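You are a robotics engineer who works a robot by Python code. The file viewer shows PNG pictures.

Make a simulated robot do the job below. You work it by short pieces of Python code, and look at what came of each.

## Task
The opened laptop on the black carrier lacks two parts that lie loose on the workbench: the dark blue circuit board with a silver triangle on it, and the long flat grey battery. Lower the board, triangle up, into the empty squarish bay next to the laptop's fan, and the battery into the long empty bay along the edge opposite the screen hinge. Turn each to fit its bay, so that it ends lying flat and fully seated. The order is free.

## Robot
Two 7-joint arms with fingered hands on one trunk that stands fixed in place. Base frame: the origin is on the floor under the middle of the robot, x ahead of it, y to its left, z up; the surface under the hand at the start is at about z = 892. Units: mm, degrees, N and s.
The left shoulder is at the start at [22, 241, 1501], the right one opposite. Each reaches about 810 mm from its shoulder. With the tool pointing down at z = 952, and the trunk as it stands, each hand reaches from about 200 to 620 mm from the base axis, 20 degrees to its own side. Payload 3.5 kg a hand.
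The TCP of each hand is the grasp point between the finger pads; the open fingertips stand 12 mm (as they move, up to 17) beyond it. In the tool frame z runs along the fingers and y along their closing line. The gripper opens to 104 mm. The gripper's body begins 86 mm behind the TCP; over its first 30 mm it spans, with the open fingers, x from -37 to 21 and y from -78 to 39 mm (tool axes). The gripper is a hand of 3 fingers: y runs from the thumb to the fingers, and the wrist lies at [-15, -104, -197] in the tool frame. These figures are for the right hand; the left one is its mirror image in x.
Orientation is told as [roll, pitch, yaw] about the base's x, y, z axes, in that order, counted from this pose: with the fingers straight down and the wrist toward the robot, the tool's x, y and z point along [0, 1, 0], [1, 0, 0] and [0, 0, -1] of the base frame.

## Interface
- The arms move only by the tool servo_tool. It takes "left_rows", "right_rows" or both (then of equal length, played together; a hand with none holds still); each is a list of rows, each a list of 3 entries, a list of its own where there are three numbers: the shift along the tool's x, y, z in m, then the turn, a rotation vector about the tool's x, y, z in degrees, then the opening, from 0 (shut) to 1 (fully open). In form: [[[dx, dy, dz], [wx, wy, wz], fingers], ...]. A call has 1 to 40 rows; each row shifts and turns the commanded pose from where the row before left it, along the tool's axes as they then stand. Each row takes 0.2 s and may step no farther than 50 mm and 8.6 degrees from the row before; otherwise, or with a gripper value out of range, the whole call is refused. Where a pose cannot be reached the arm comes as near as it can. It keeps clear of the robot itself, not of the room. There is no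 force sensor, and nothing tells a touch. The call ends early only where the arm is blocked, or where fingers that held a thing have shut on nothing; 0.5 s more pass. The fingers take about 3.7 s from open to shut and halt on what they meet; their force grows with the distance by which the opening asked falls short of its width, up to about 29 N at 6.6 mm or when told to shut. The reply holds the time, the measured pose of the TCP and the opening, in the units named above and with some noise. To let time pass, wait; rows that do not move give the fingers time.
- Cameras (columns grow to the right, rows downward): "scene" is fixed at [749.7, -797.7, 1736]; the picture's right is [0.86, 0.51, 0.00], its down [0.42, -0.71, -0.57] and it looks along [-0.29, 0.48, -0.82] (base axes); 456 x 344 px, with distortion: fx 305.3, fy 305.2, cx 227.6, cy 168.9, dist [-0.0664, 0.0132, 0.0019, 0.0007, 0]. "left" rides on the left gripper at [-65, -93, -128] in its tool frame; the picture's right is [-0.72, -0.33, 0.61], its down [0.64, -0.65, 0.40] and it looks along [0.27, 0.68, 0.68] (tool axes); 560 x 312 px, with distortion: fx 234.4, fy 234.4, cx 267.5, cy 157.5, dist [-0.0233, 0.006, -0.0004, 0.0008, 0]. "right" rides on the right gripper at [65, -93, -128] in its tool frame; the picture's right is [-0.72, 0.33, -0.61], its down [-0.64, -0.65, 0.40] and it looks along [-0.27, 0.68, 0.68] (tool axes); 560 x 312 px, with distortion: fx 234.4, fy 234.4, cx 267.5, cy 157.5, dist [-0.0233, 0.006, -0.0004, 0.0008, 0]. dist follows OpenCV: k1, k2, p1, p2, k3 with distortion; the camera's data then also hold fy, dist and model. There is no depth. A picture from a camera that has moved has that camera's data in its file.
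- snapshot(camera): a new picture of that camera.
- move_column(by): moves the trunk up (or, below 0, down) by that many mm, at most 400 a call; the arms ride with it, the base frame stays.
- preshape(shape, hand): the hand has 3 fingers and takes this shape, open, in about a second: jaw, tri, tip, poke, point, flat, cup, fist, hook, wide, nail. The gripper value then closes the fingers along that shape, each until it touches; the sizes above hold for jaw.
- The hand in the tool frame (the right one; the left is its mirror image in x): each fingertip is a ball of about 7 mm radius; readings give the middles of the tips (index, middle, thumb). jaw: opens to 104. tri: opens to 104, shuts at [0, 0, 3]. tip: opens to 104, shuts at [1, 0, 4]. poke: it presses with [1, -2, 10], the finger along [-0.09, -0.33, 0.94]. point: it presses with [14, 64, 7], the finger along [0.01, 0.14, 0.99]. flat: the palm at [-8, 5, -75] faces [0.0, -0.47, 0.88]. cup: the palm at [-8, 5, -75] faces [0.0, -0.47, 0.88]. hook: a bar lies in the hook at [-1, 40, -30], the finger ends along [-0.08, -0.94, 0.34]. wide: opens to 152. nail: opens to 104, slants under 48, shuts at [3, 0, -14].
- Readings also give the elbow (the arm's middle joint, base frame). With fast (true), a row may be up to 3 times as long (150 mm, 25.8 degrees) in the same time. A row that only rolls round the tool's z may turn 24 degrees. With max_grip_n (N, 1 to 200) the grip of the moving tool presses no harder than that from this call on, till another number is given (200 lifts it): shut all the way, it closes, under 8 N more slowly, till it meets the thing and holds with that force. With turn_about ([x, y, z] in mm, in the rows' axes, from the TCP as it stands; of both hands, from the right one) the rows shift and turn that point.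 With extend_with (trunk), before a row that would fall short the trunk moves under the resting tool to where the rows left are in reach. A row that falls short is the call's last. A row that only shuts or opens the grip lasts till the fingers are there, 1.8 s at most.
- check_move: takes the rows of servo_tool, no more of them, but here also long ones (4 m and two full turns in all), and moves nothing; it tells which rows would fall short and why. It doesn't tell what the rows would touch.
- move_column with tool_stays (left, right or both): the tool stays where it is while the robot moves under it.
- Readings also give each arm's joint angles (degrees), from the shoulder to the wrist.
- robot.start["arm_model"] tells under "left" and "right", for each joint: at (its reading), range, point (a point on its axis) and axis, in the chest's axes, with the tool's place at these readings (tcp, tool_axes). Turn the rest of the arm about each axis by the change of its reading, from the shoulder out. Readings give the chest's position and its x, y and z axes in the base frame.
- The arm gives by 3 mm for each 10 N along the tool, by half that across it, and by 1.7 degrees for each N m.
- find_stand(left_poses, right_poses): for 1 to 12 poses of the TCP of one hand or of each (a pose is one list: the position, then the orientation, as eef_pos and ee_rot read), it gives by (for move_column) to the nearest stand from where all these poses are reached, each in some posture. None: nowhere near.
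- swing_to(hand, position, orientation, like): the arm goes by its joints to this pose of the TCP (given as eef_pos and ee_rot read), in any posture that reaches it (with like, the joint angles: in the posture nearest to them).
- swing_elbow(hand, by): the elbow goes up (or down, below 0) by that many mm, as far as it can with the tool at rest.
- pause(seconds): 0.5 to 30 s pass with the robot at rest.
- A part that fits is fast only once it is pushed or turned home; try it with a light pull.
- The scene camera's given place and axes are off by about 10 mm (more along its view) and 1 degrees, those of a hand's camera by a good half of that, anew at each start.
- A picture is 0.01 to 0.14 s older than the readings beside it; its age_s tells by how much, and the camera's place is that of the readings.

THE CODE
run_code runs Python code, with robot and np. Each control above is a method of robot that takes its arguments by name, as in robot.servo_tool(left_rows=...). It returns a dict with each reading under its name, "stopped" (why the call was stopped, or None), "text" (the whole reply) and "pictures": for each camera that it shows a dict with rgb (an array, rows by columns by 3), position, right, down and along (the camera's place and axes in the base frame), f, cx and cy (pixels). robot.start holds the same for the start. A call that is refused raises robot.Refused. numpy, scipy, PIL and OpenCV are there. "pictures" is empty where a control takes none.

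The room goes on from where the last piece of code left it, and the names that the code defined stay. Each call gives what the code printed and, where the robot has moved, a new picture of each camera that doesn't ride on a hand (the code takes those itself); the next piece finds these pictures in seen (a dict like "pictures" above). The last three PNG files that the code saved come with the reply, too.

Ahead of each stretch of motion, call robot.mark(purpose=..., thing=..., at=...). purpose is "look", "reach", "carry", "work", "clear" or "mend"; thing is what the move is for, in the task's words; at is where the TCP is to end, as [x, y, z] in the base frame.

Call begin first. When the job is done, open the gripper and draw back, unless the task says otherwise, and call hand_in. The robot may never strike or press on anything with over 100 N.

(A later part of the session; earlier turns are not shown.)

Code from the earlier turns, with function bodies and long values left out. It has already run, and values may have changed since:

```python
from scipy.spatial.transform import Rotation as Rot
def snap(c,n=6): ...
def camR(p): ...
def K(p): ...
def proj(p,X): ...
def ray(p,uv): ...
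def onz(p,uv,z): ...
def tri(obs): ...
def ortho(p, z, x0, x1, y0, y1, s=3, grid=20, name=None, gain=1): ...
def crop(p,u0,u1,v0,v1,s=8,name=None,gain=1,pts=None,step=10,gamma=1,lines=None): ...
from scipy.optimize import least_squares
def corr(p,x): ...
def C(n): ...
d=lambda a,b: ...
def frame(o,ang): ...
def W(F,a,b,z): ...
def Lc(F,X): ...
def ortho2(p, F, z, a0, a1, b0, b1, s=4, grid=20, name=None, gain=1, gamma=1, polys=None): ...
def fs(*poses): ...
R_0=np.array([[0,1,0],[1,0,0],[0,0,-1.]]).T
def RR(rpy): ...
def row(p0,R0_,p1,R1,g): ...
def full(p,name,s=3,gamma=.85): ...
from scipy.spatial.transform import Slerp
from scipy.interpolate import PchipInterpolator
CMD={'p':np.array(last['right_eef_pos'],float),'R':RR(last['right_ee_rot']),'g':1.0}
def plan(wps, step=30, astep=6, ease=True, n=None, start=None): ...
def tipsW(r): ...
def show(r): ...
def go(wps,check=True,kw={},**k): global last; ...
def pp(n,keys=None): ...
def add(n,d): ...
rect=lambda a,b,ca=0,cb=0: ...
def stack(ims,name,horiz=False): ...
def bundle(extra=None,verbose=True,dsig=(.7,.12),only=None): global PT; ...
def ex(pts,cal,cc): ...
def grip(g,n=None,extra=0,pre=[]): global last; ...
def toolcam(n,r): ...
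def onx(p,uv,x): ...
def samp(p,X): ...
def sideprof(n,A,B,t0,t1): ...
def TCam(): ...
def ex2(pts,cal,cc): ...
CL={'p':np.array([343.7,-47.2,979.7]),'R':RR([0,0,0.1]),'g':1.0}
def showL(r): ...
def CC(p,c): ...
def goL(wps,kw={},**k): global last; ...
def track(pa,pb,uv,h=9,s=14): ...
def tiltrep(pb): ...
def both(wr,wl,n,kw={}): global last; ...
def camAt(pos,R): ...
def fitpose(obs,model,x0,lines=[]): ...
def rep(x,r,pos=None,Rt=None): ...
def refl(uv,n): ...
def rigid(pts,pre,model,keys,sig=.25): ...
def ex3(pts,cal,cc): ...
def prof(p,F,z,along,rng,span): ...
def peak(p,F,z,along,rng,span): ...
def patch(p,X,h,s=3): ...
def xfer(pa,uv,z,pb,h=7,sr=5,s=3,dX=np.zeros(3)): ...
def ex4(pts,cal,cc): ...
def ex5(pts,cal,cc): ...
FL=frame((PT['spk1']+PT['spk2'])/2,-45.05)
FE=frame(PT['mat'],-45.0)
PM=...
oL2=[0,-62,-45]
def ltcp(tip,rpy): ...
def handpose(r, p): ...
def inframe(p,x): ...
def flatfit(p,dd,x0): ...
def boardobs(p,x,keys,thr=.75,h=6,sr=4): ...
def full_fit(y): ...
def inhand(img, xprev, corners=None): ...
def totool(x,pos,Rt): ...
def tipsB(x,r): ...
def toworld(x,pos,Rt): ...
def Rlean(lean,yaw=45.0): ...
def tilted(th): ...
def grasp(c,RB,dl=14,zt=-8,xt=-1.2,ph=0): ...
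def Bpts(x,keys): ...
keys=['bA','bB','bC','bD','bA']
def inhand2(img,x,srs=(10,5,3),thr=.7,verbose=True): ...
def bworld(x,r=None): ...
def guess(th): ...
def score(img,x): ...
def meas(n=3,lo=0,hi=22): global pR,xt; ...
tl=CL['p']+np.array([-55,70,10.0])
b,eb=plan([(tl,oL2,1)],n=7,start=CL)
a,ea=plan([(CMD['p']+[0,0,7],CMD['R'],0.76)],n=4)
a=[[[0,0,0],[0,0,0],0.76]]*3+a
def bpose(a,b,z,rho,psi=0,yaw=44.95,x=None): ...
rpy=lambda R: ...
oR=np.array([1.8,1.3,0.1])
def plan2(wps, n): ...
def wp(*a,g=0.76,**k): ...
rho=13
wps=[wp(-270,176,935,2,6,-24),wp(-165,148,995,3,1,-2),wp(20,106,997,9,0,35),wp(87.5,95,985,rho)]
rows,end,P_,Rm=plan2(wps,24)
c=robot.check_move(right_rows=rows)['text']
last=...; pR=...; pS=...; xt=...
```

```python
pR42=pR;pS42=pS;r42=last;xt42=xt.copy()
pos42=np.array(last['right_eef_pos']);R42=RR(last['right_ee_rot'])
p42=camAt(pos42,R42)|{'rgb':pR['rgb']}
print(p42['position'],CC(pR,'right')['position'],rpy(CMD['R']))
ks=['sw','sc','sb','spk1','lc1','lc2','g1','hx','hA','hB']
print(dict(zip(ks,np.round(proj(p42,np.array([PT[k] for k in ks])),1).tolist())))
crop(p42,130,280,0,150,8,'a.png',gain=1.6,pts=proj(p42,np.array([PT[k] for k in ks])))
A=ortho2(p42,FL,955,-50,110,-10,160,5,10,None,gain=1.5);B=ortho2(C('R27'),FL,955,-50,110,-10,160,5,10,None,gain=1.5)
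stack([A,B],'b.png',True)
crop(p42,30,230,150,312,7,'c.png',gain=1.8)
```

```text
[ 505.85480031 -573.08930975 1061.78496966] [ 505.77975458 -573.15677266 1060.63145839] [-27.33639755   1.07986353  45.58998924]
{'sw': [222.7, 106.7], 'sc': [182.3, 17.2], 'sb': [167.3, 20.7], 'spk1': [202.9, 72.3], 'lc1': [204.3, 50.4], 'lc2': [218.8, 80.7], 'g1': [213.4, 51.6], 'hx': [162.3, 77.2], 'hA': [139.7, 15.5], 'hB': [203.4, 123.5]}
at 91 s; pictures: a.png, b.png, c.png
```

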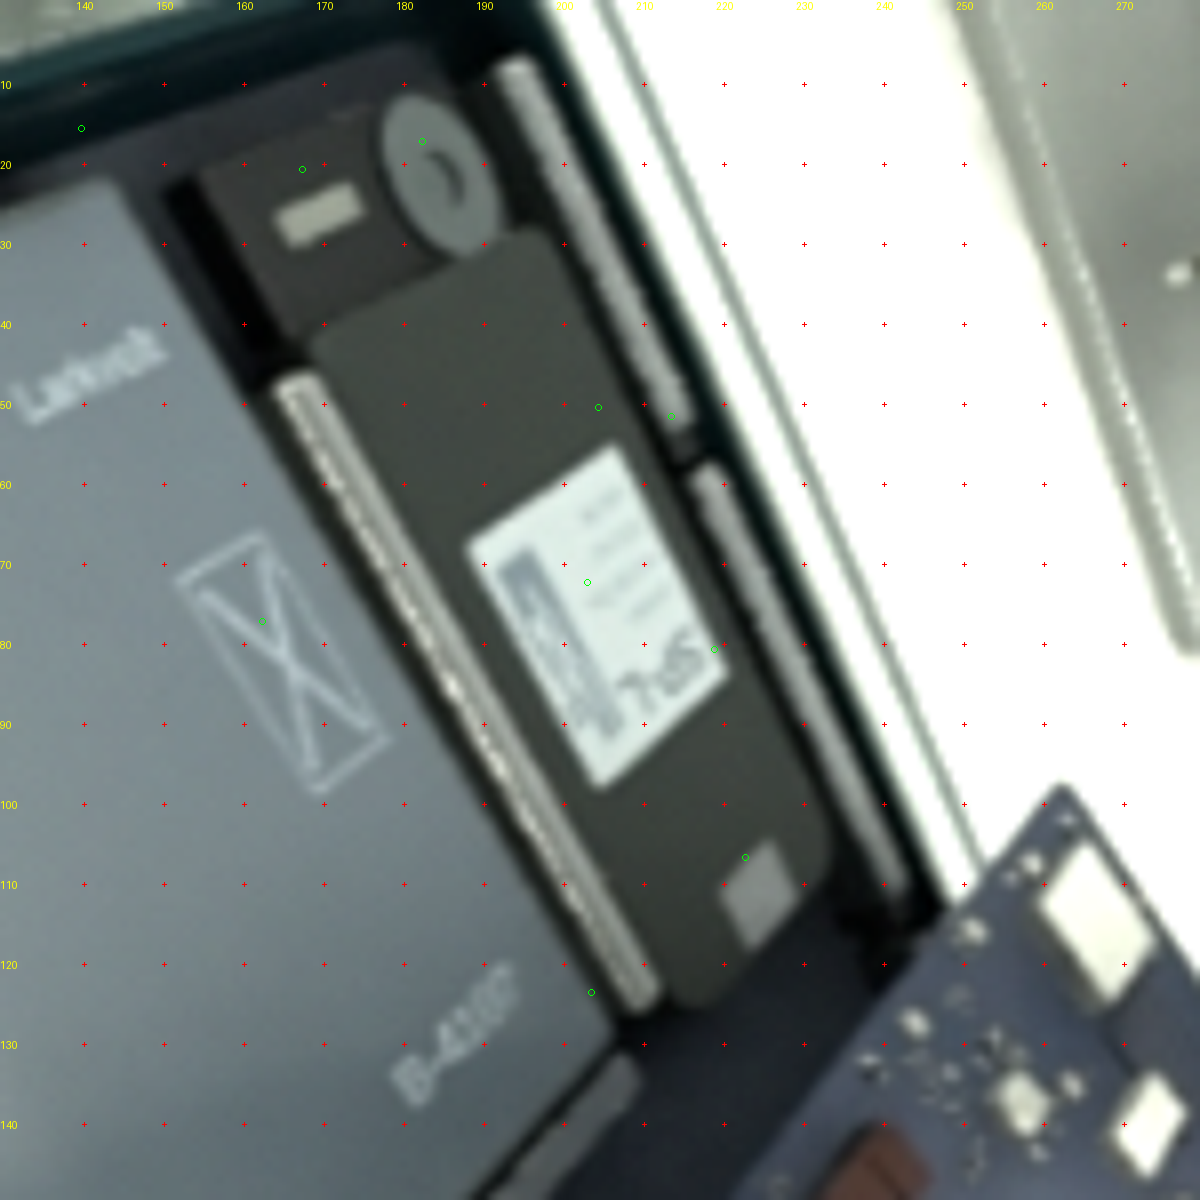

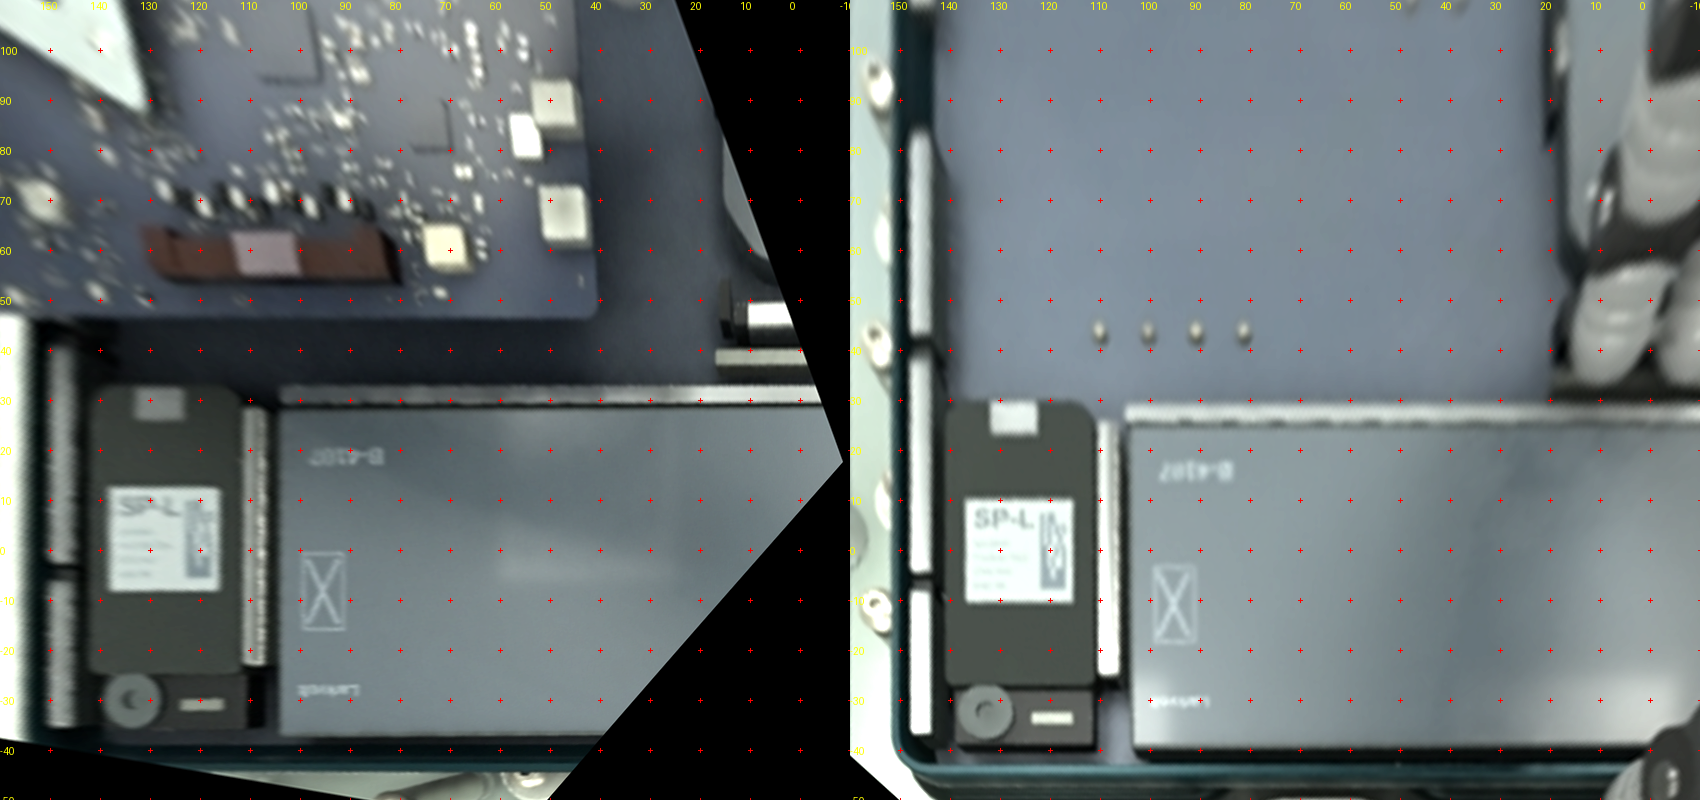

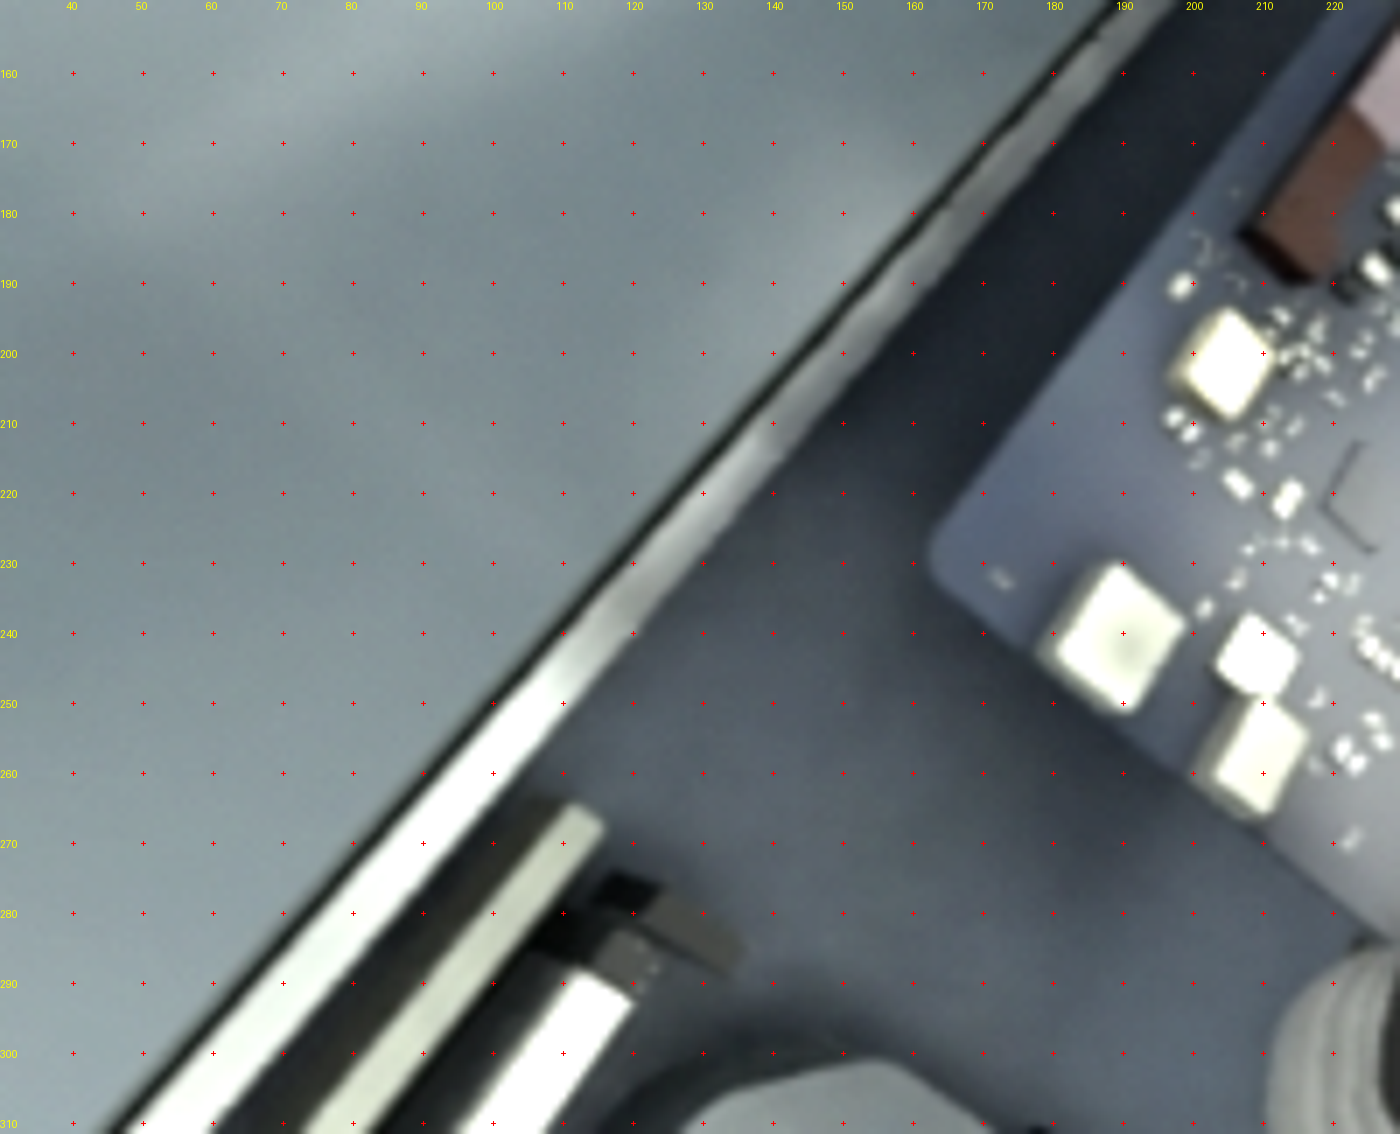

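```python
o42={'sw':(224.3,111.3),'sc':(184.7,21.5),'sb':(169.3,26.3),'spk1':(204.9,76.0),'lc1':(206.3,54.7),'lc2':(220.8,83.8),'g1':(216,55),'hx':(165.3,82.3)}
def camfit(p,o,P3,rs=.15):
    def mk(y):
        q=dict(p);q['position']=p['position']+y[:3];Q=Rot.from_rotvec(np.radians(y[3:])).as_matrix()
        for k in['right','down','along']:q[k]=Q@np.array(p[k])
        return q
    f=lambda y:np.r_[np.concatenate([proj(mk(y),P3[k])[0]-uv for k,uv in o.items()])/.6,y[:3]/1.5,y[3:]/rs]
    s=least_squares(f,np.zeros(6));print('camfit',np.round(s.x,2),'res',np.round(np.abs(s.fun[:-6]).max()*.6,2));return mk(s.x),s.x
q42,y42=camfit(p42,o42,PT)
def handfromcam(q):
    t=TCam();Rc=np.c_[q['right'],q['down'],q['along']];Rt_=np.c_[t['right'],t['down'],t['along']];R=Rc@np.linalg.inv(Rt_);return q['position']-R@t['position'],R
def report(q,x,r=None):
    r=r or last
    pos,R=handfromcam(q);c,RB=toworld(x,pos,R)
    print('tcp',np.round(pos,1),'-cmd',np.round(pos-CMD['p'],1),'centre',np.round(Lc(FL,c),1),'rpy',np.round(Rot.from_matrix(RB).as_euler('xyz',degrees=True),1))
    print(' corners',[np.round(Lc(FL,c+RB@np.array(PM[k])),1).tolist() for k in['bA','bB','bC','bD']])
    print(' tips',[np.round(Lc(FL,pos+R@np.array(t)),1).tolist() for t in r['right_fingertips']])
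    return pos,R,c,RB
pos,R,c_,RB=report(q42,xt)
cs=np.array([c_+RB@np.array(PM[k]) for k in keys])
A=crop(q42,140,330,85,300,5,None,gain=1.6,lines=[proj(q42,cs)])
qs=CC(pS,'scene')
B=crop(qs,195,285,225,305,10,None,gain=1.6,lines=[proj(qs,cs)],pts=proj(qs,np.array([PT[k] for k in['p1','p2','fs','hb']])))
stack([A,B],'a.png',True)
ortho2(q42,FL,955,-50,110,-10,160,6,10,'b.png',gain=1.5)
```

```text
camfit [-1.13  2.34 -0.65  0.03  0.05  0.01] res 0.93
tcp [ 654.6 -587.1  976.2] -cmd [1.2 3.7 0.1] centre [ 85.3  96.1 984.7] rpy [-13.7  -0.4  44.9]
 corners [[32.3, 35.6, 971.4], [32.4, 156.7, 972.3], [138.3, 156.5, 998.0], [138.2, 35.4, 997.2]]
 tips [[80.4, 165.5, 975.2], [97.1, 161.6, 980.9], [86.6, 29.6, 980.4]]
at 91 s; pictures: a.png, b.png
```

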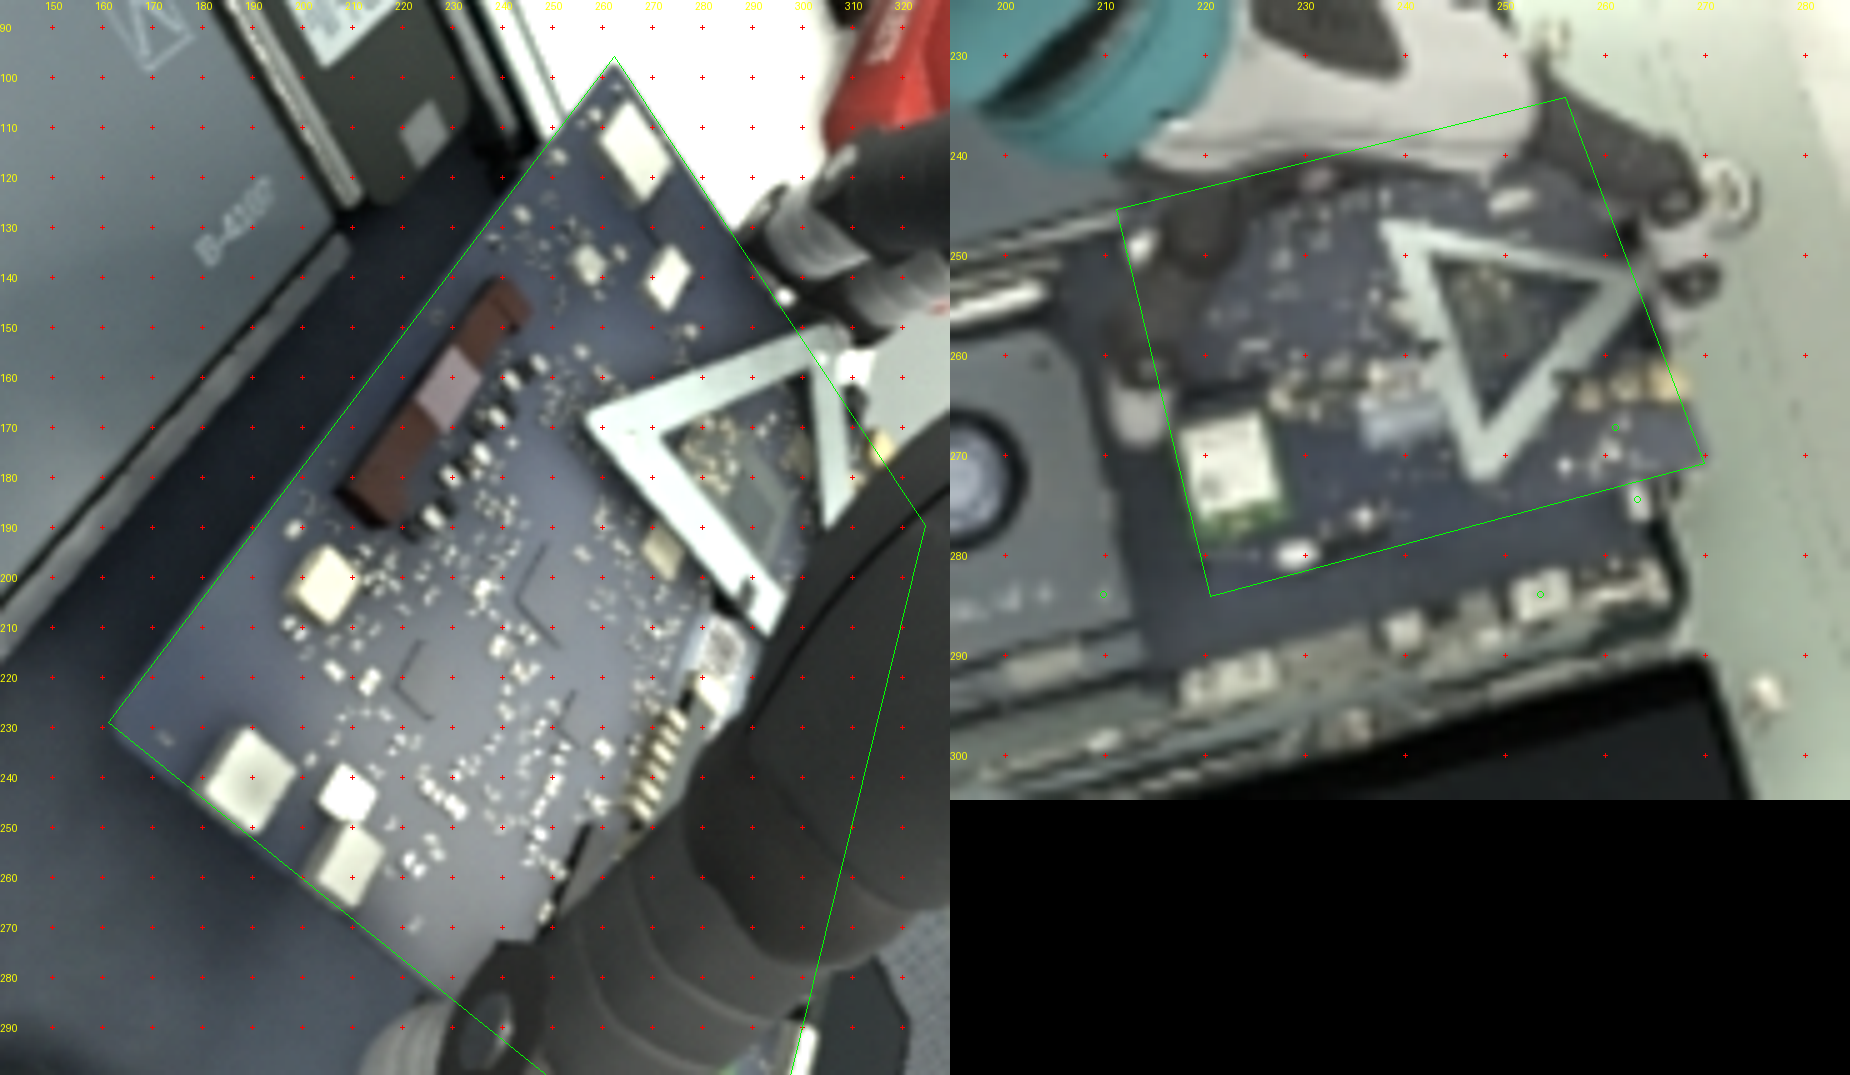

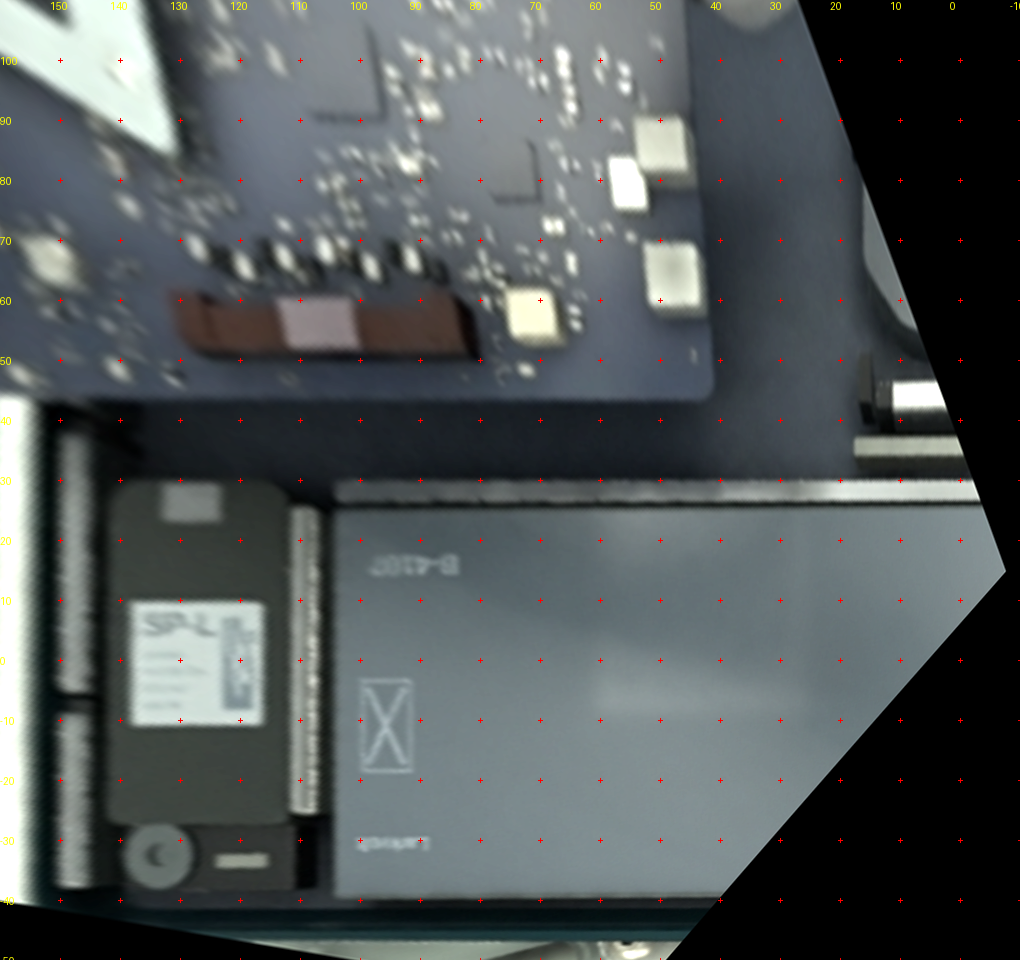

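```python
dL=lambda a,b,z:np.r_[a*FL[1]+b*FL[2],z]
LP={k:onz(q42,uv,PT[k][2]).ravel() for k,uv in o42.items()}
for k,uv,z in [('btxt',(186.5,129),955),('lark',(140.5,46),955),('bar',(112,268),956),('pipe',(116,291),956),('ribe',(208,130),955),('ribs',(166.5,47),955.5)]:
    o42[k]=uv;LP[k]=onz(q42,uv,z).ravel()
oR=np.array([1.2,3.7,0.1])
def lapcam(img,r=None):
    r=r or last
    p=camAt(CMD['p']+oR,RR(r['right_ee_rot']))|{'rgb':img['rgb']};o={}
    for k,uv in o42.items():
        try:u,c,dx=xfer(q42,np.array(uv),LP[k][2],p,h=6,sr=5)
        except Exception: continue
        if c>.8 and np.abs(dx).max()<4.7 and 5<u[0]<555 and 5<u[1]<307:o[k]=u
    print('laptop feats',list(o))
    return camfit(p,o,LP)[0]
def look(srs=(8,4,3),x0=None):
    global pR,pS,xt,qq,c_,RB
    pR=snap('right',3);pS=snap('scene',3)
    qq=lapcam(pR);xt=inhand2(pR,xt if x0 is None else x0,srs=srs);pos,R,c_,RB=report(qq,xt)
    cs=np.array([c_+RB@np.array(PM[k]) for k in keys]);qs=CC(pS,'scene')
    A=crop(qq,100,340,60,312,4,None,gain=1.6,lines=[proj(qq,cs)],step=20)
    B=crop(qs,195,285,220,305,10,None,gain=1.6,lines=[proj(qs,cs)])
    stack([A,B],'a.png',True)
def rolled(x,d):
    R=Rot.from_euler('xyz',x[3:],degrees=True)*Rot.from_euler('x',d,degrees=True);return np.r_[x[:3],R.as_euler('xyz',degrees=True)]
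tgt=CMD['p']+dL(1.5,0.7,-17.7)
robot.mark(purpose='carry',thing='dark blue circuit board',at=list(map(float,tgt+oR)))
r=go([(CMD['p']+dL(0.7,0.7,-11),CMD['R'],0.76),(tgt,CMD['R'],0.76)],n=7)
look(x0=rolled(xt,3))
```

```text
t 93.2 stopped None pos [655.5, -588.6, 960.8] cmd [ 655.  -591.3  958.4] rot [-27.4, 1.2, 45.7] w 120.5
  tips [[5.5, 68.2, -2.7], [-10.9, 65.0, -0.2], [-1.5, -68.7, -3.4]] z [959.2 964.6 965.9] q [94.3, 45.3, -72.9, 13.8, 110.5, -61.0, -96.5] elb [307.5, -436.2, 1151.7] chest [58.2, -0.1, 1166.7]
laptop feats ['sw', 'sc', 'sb', 'spk1', 'lc1', 'lc2', 'g1', 'hx', 'btxt', 'lark', 'bar', 'pipe', 'ribe', 'ribs']
camfit [-1.73  0.74  1.36  0.07  0.01 -0.12] res 1.89
n 17 maxerr 0.7 x [  -2.32   -1.83   -8.8  -160.02    0.41   91.19]
tcp [ 654.4 -587.1  959.8] -cmd [-0.6  4.2  1.4] centre [ 85.5  95.6 968.7] rpy [-7.4  0.2 44.7]
 corners [[31.2, 35.3, 962.0], [31.7, 156.4, 961.5], [139.8, 156.0, 975.5], [139.3, 34.9, 976.0]]
 tips [[80.6, 165.4, 958.3], [96.4, 162.5, 963.7], [88.0, 28.7, 964.9]]
at 93 s; pictures: scene, a.png
```

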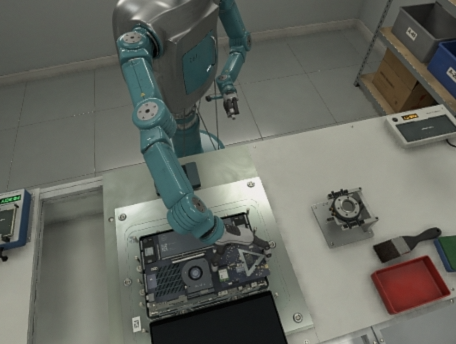

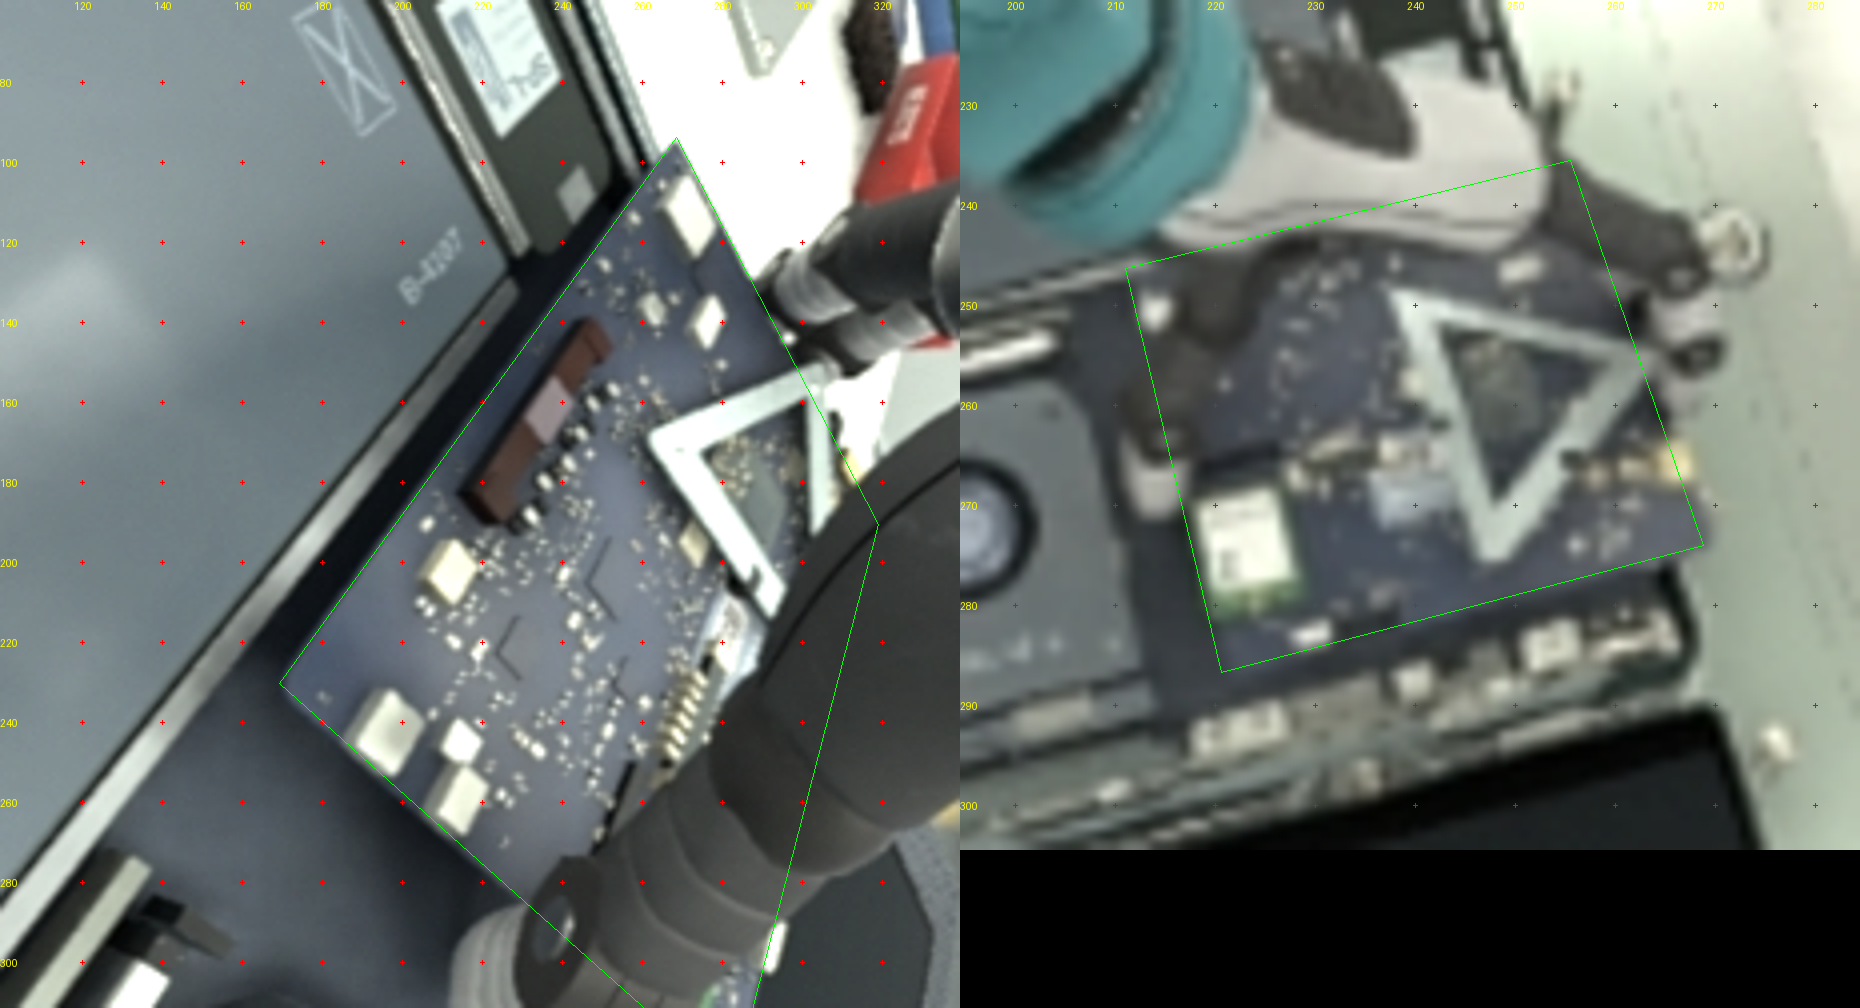

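```python
def about(pt_tool,dp,rotw):
    Q=Rot.from_rotvec(np.radians(rotw)).as_matrix();X=CMD['p']+CMD['R']@pt_tool;R=Q@CMD['R'];return X+dp-R@pt_tool,R
bL=np.r_[FL[2],0];aL=np.r_[FL[1],0]
tgt,Rt=about(xt[:3],dL(1.0,0.3,-5.0),-1.8*bL)
print(rpy(Rt))
robot.mark(purpose='carry',thing='dark blue circuit board',at=list(map(float,tgt+oR)))
r=go([(tgt,Rt,0.76)],n=4)
look(x0=rolled(xt,7))
```

```text
[-29.13661675   1.09943282  45.55575201]
t 94.7 stopped None pos [658.0, -591.4, 954.8] cmd [ 656.1 -592.   953.5] rot [-28.9, 1.1, 45.7] w 120.6
  tips [[5.5, 68.2, -2.7], [-10.6, 66.3, 1.0], [0.2, -68.0, -2.5]] z [953.2 957.8 958.2] q [91.9, 48.9, -72.6, 21.7, 110.0, -57.4, -93.7] elb [295.4, -449.0, 1146.4] chest [58.0, -0.2, 1166.7]
laptop feats ['sw', 'spk1', 'lc1', 'lc2', 'g1', 'hx', 'btxt', 'lark', 'bar', 'ribe', 'ribs']
camfit [-0.45 -0.35  0.42 -0.05  0.02  0.08] res 0.29
n 17 maxerr 0.82 x [-1.8000e+00 -2.1400e+00 -8.5700e+00 -1.5218e+02 -1.2000e-01  9.1310e+01]
tcp [ 656.9 -588.5  954. ] -cmd [0.8 3.5 0.5] centre [ 87.7  96.  962.4] rpy [-1.1  0.6 44.6]
 corners [[32.8, 35.8, 962.0], [33.6, 156.9, 960.7], [142.5, 156.2, 962.8], [141.8, 35.1, 964.1]]
 tips [[83.1, 166.1, 952.3], [99.0, 164.5, 956.9], [89.8, 30.1, 957.4]]
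at 95 s; pictures: scene, a.png
```

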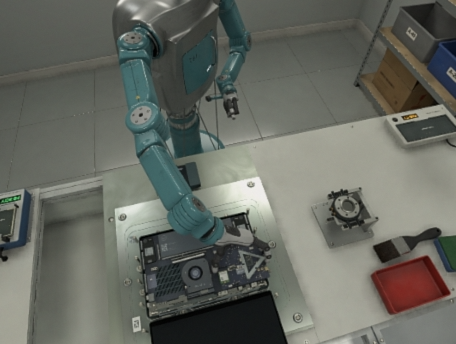

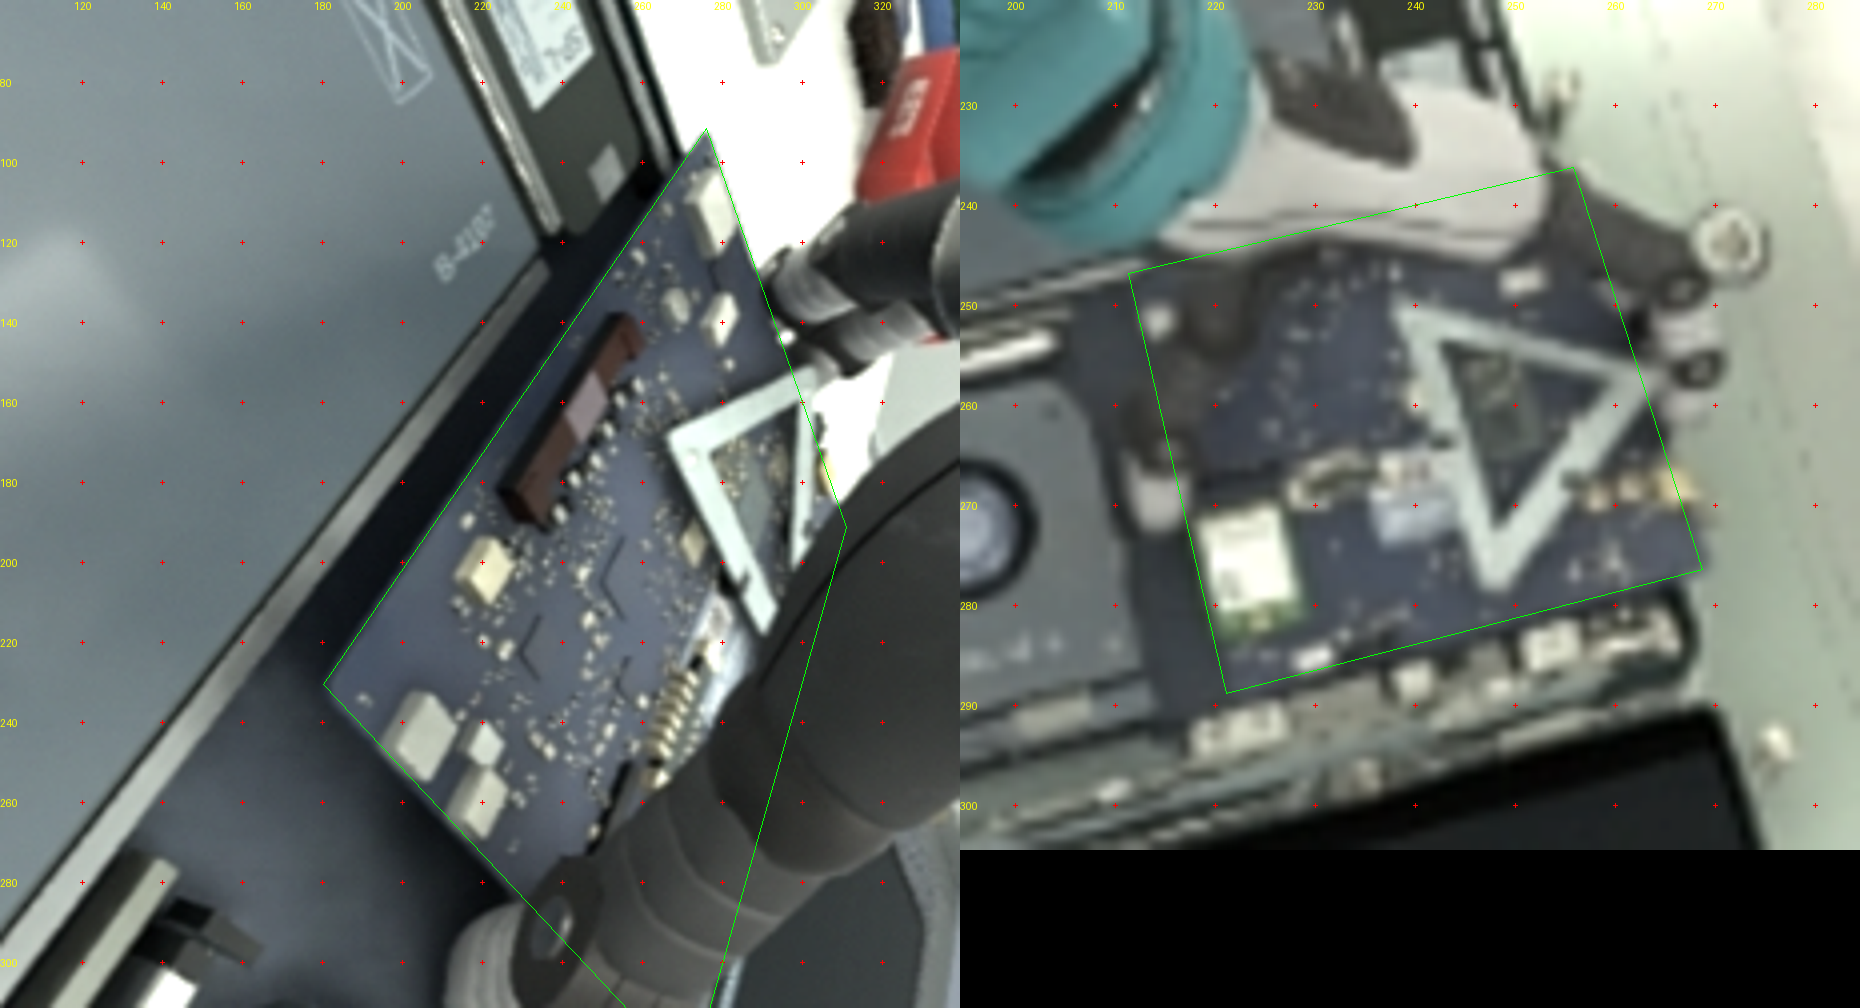

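```python
robot.mark(purpose='carry',thing='dark blue circuit board',at=list(map(float,CMD['p']+oR)))
r=grip(0.855,pre=[[[0,0,0],[0,0,0],g] for g in (0.783,0.806,0.83)])
def pitched(x,d):
    R0=Rot.from_euler('xyz',x[3:],degrees=True);R=R0*Rot.from_euler('y',d,degrees=True);pv=np.array([52,0,0]);return np.r_[x[:3]+R0.apply(pv)-R.apply(pv),R.as_euler('xyz',degrees=True)]
look(x0=pitched(rolled(xt,1),-5))
```

```text
t 96.3 stopped None pos [659.3, -590.8, 954.0] cmd [ 656.1 -592.   953.5] rot [-29.0, 1.2, 45.7] w 128.8
  tips [[6.4, 71.4, -5.1], [-11.2, 71.7, -4.4], [-0.3, -70.5, -5.0]] z [953.9 961.8 960. ] q [91.7, 49.2, -72.7, 22.3, 110.0, -57.1, -93.4] elb [295.4, -449.7, 1142.3] chest [58.2, -0.2, 1166.7]
laptop feats ['sw', 'spk1', 'lc1', 'lc2', 'g1', 'hx', 'btxt', 'lark', 'bar', 'ribe', 'ribs']
camfit [-0.14 -0.17 -0.7  -0.07  0.03  0.1 ] res 0.42
n 18 maxerr 0.71 x [   0.45   -2.36   -5.4  -150.7     4.3    93.21]
tcp [ 657.2 -588.3  952.8] -cmd [ 1.   3.7 -0.7] centre [ 87.3  96.1 957.4] rpy [ 0.2 -4.1 45.1]
 corners [[32.9, 35.5, 953.2], [32.7, 156.3, 961.8], [141.7, 156.6, 961.5], [141.9, 35.8, 952.9]]
 tips [[81.2, 169.6, 952.6], [96.9, 170.3, 960.5], [89.2, 27.9, 958.9]]
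at 96 s; pictures: scene, a.png
```

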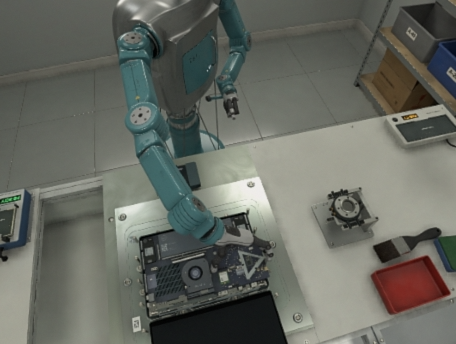

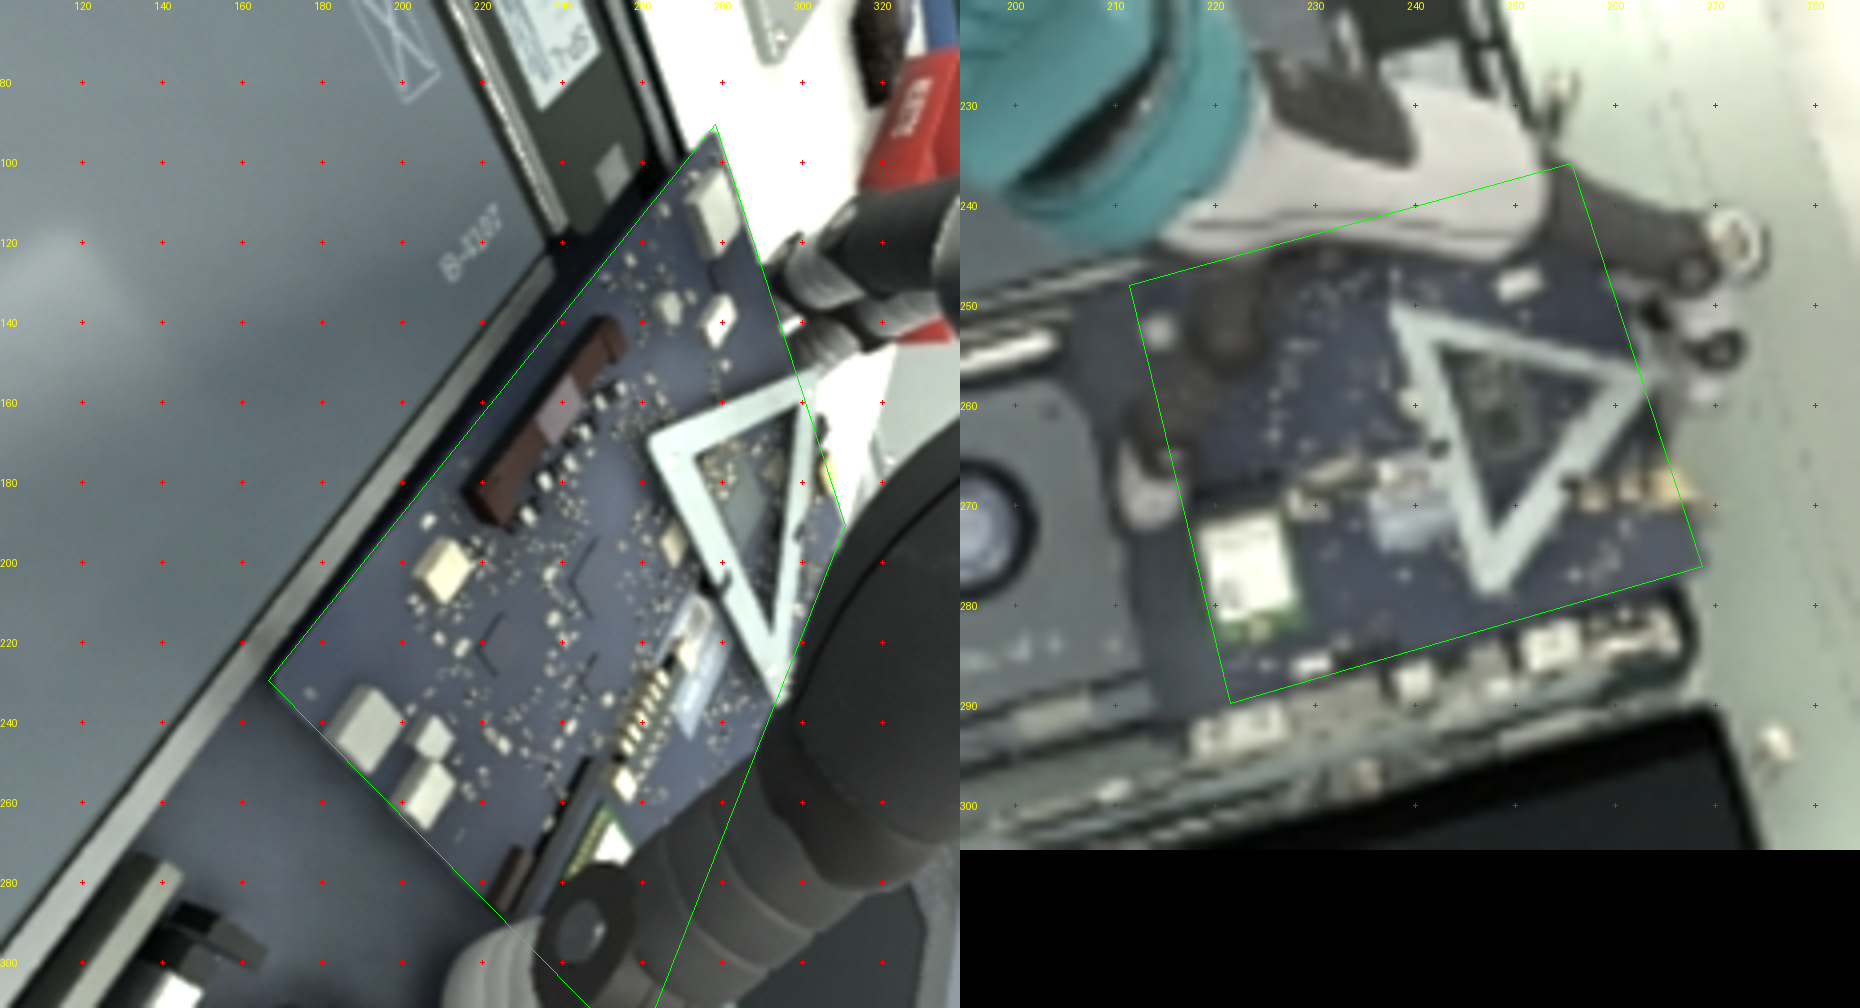

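```python
it=np.array(last['right_fingertips'][0])
i0=np.array([81.2,169.6,953.2])
def iw(a,b,z,lean,g=0.855):
    p,R=about(it,dL(a-i0[0],b-i0[1],z-i0[2]),-lean*bL);return (p,R,g)
wps=[iw(85.5,168,962.5,1.2),iw(87.3,162,965,1.5),iw(87.3,152.5,967,1.5)]
robot.mark(purpose='work',thing='dark blue circuit board',at=list(map(float,wps[-1][0]+oR)))
cprev,Rprev=c_.copy(),RB.copy()
r=go(wps,n=9)
def xguess(c,R): return totool(np.r_[c,Rot.from_matrix(R).as_euler('xyz',degrees=True)],CMD['p']+oR,CMD['R'])
img=snap('right',2)
flat=Rot.from_euler('z',45,degrees=True).as_matrix()
cands=[xguess(cprev+dL(0,-d,0),Rprev) for d in range(0,20,2)]+[xguess(W(FL,87.3,96-d,952.8),flat) for d in range(6,20,2)]
sc=[score(img,x) for x in cands];print(np.round(sc,2))
look(x0=cands[int(np.argmax(sc))])
```

```text
t 98.4 stopped None pos [651.0, -605.4, 967.8] cmd [ 648.3 -608.4  967.5] rot [-30.7, 1.1, 45.6] w 130.5
  tips [[6.1, 71.3, -4.9], [-11.2, 71.7, -4.4], [-0.7, -71.8, -6.0]] z [967.5 975.9 974.7] q [92.6, 51.5, -71.8, 23.7, 109.1, -57.6, -94.3] elb [287.7, -459.6, 1147.3] chest [57.9, -0.3, 1166.7]
[0.27 0.39 0.63 0.78 0.79 0.79 0.7  0.49 0.36 0.25 0.61 0.62 0.5  0.33
 0.32 0.33 0.32]
laptop feats ['sw', 'spk1', 'lc1', 'lc2', 'g1', 'hx', 'btxt', 'lark', 'bar', 'pipe', 'ribe', 'ribs']
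camfit [ 0.64  0.08  0.07 -0.05 -0.02  0.06] res 1.12
n 20 maxerr 0.58 x [  12.24    6.4     5.17 -148.95    2.94   94.38]
tcp [ 650.2 -604.6  967.7] -cmd [1.9 3.9 0.2] centre [ 88.9  88.1 956.9] rpy [ 0.2 -3.6 43.4]
 corners [[32.8, 29.1, 953.3], [36.0, 149.9, 961.0], [145.0, 147.0, 960.5], [141.7, 26.2, 952.8]]
 tips [[88.2, 153.2, 967.4], [103.3, 153.9, 975.9], [95.3, 10.3, 974.7]]
at 98 s; pictures: scene, a.png
```

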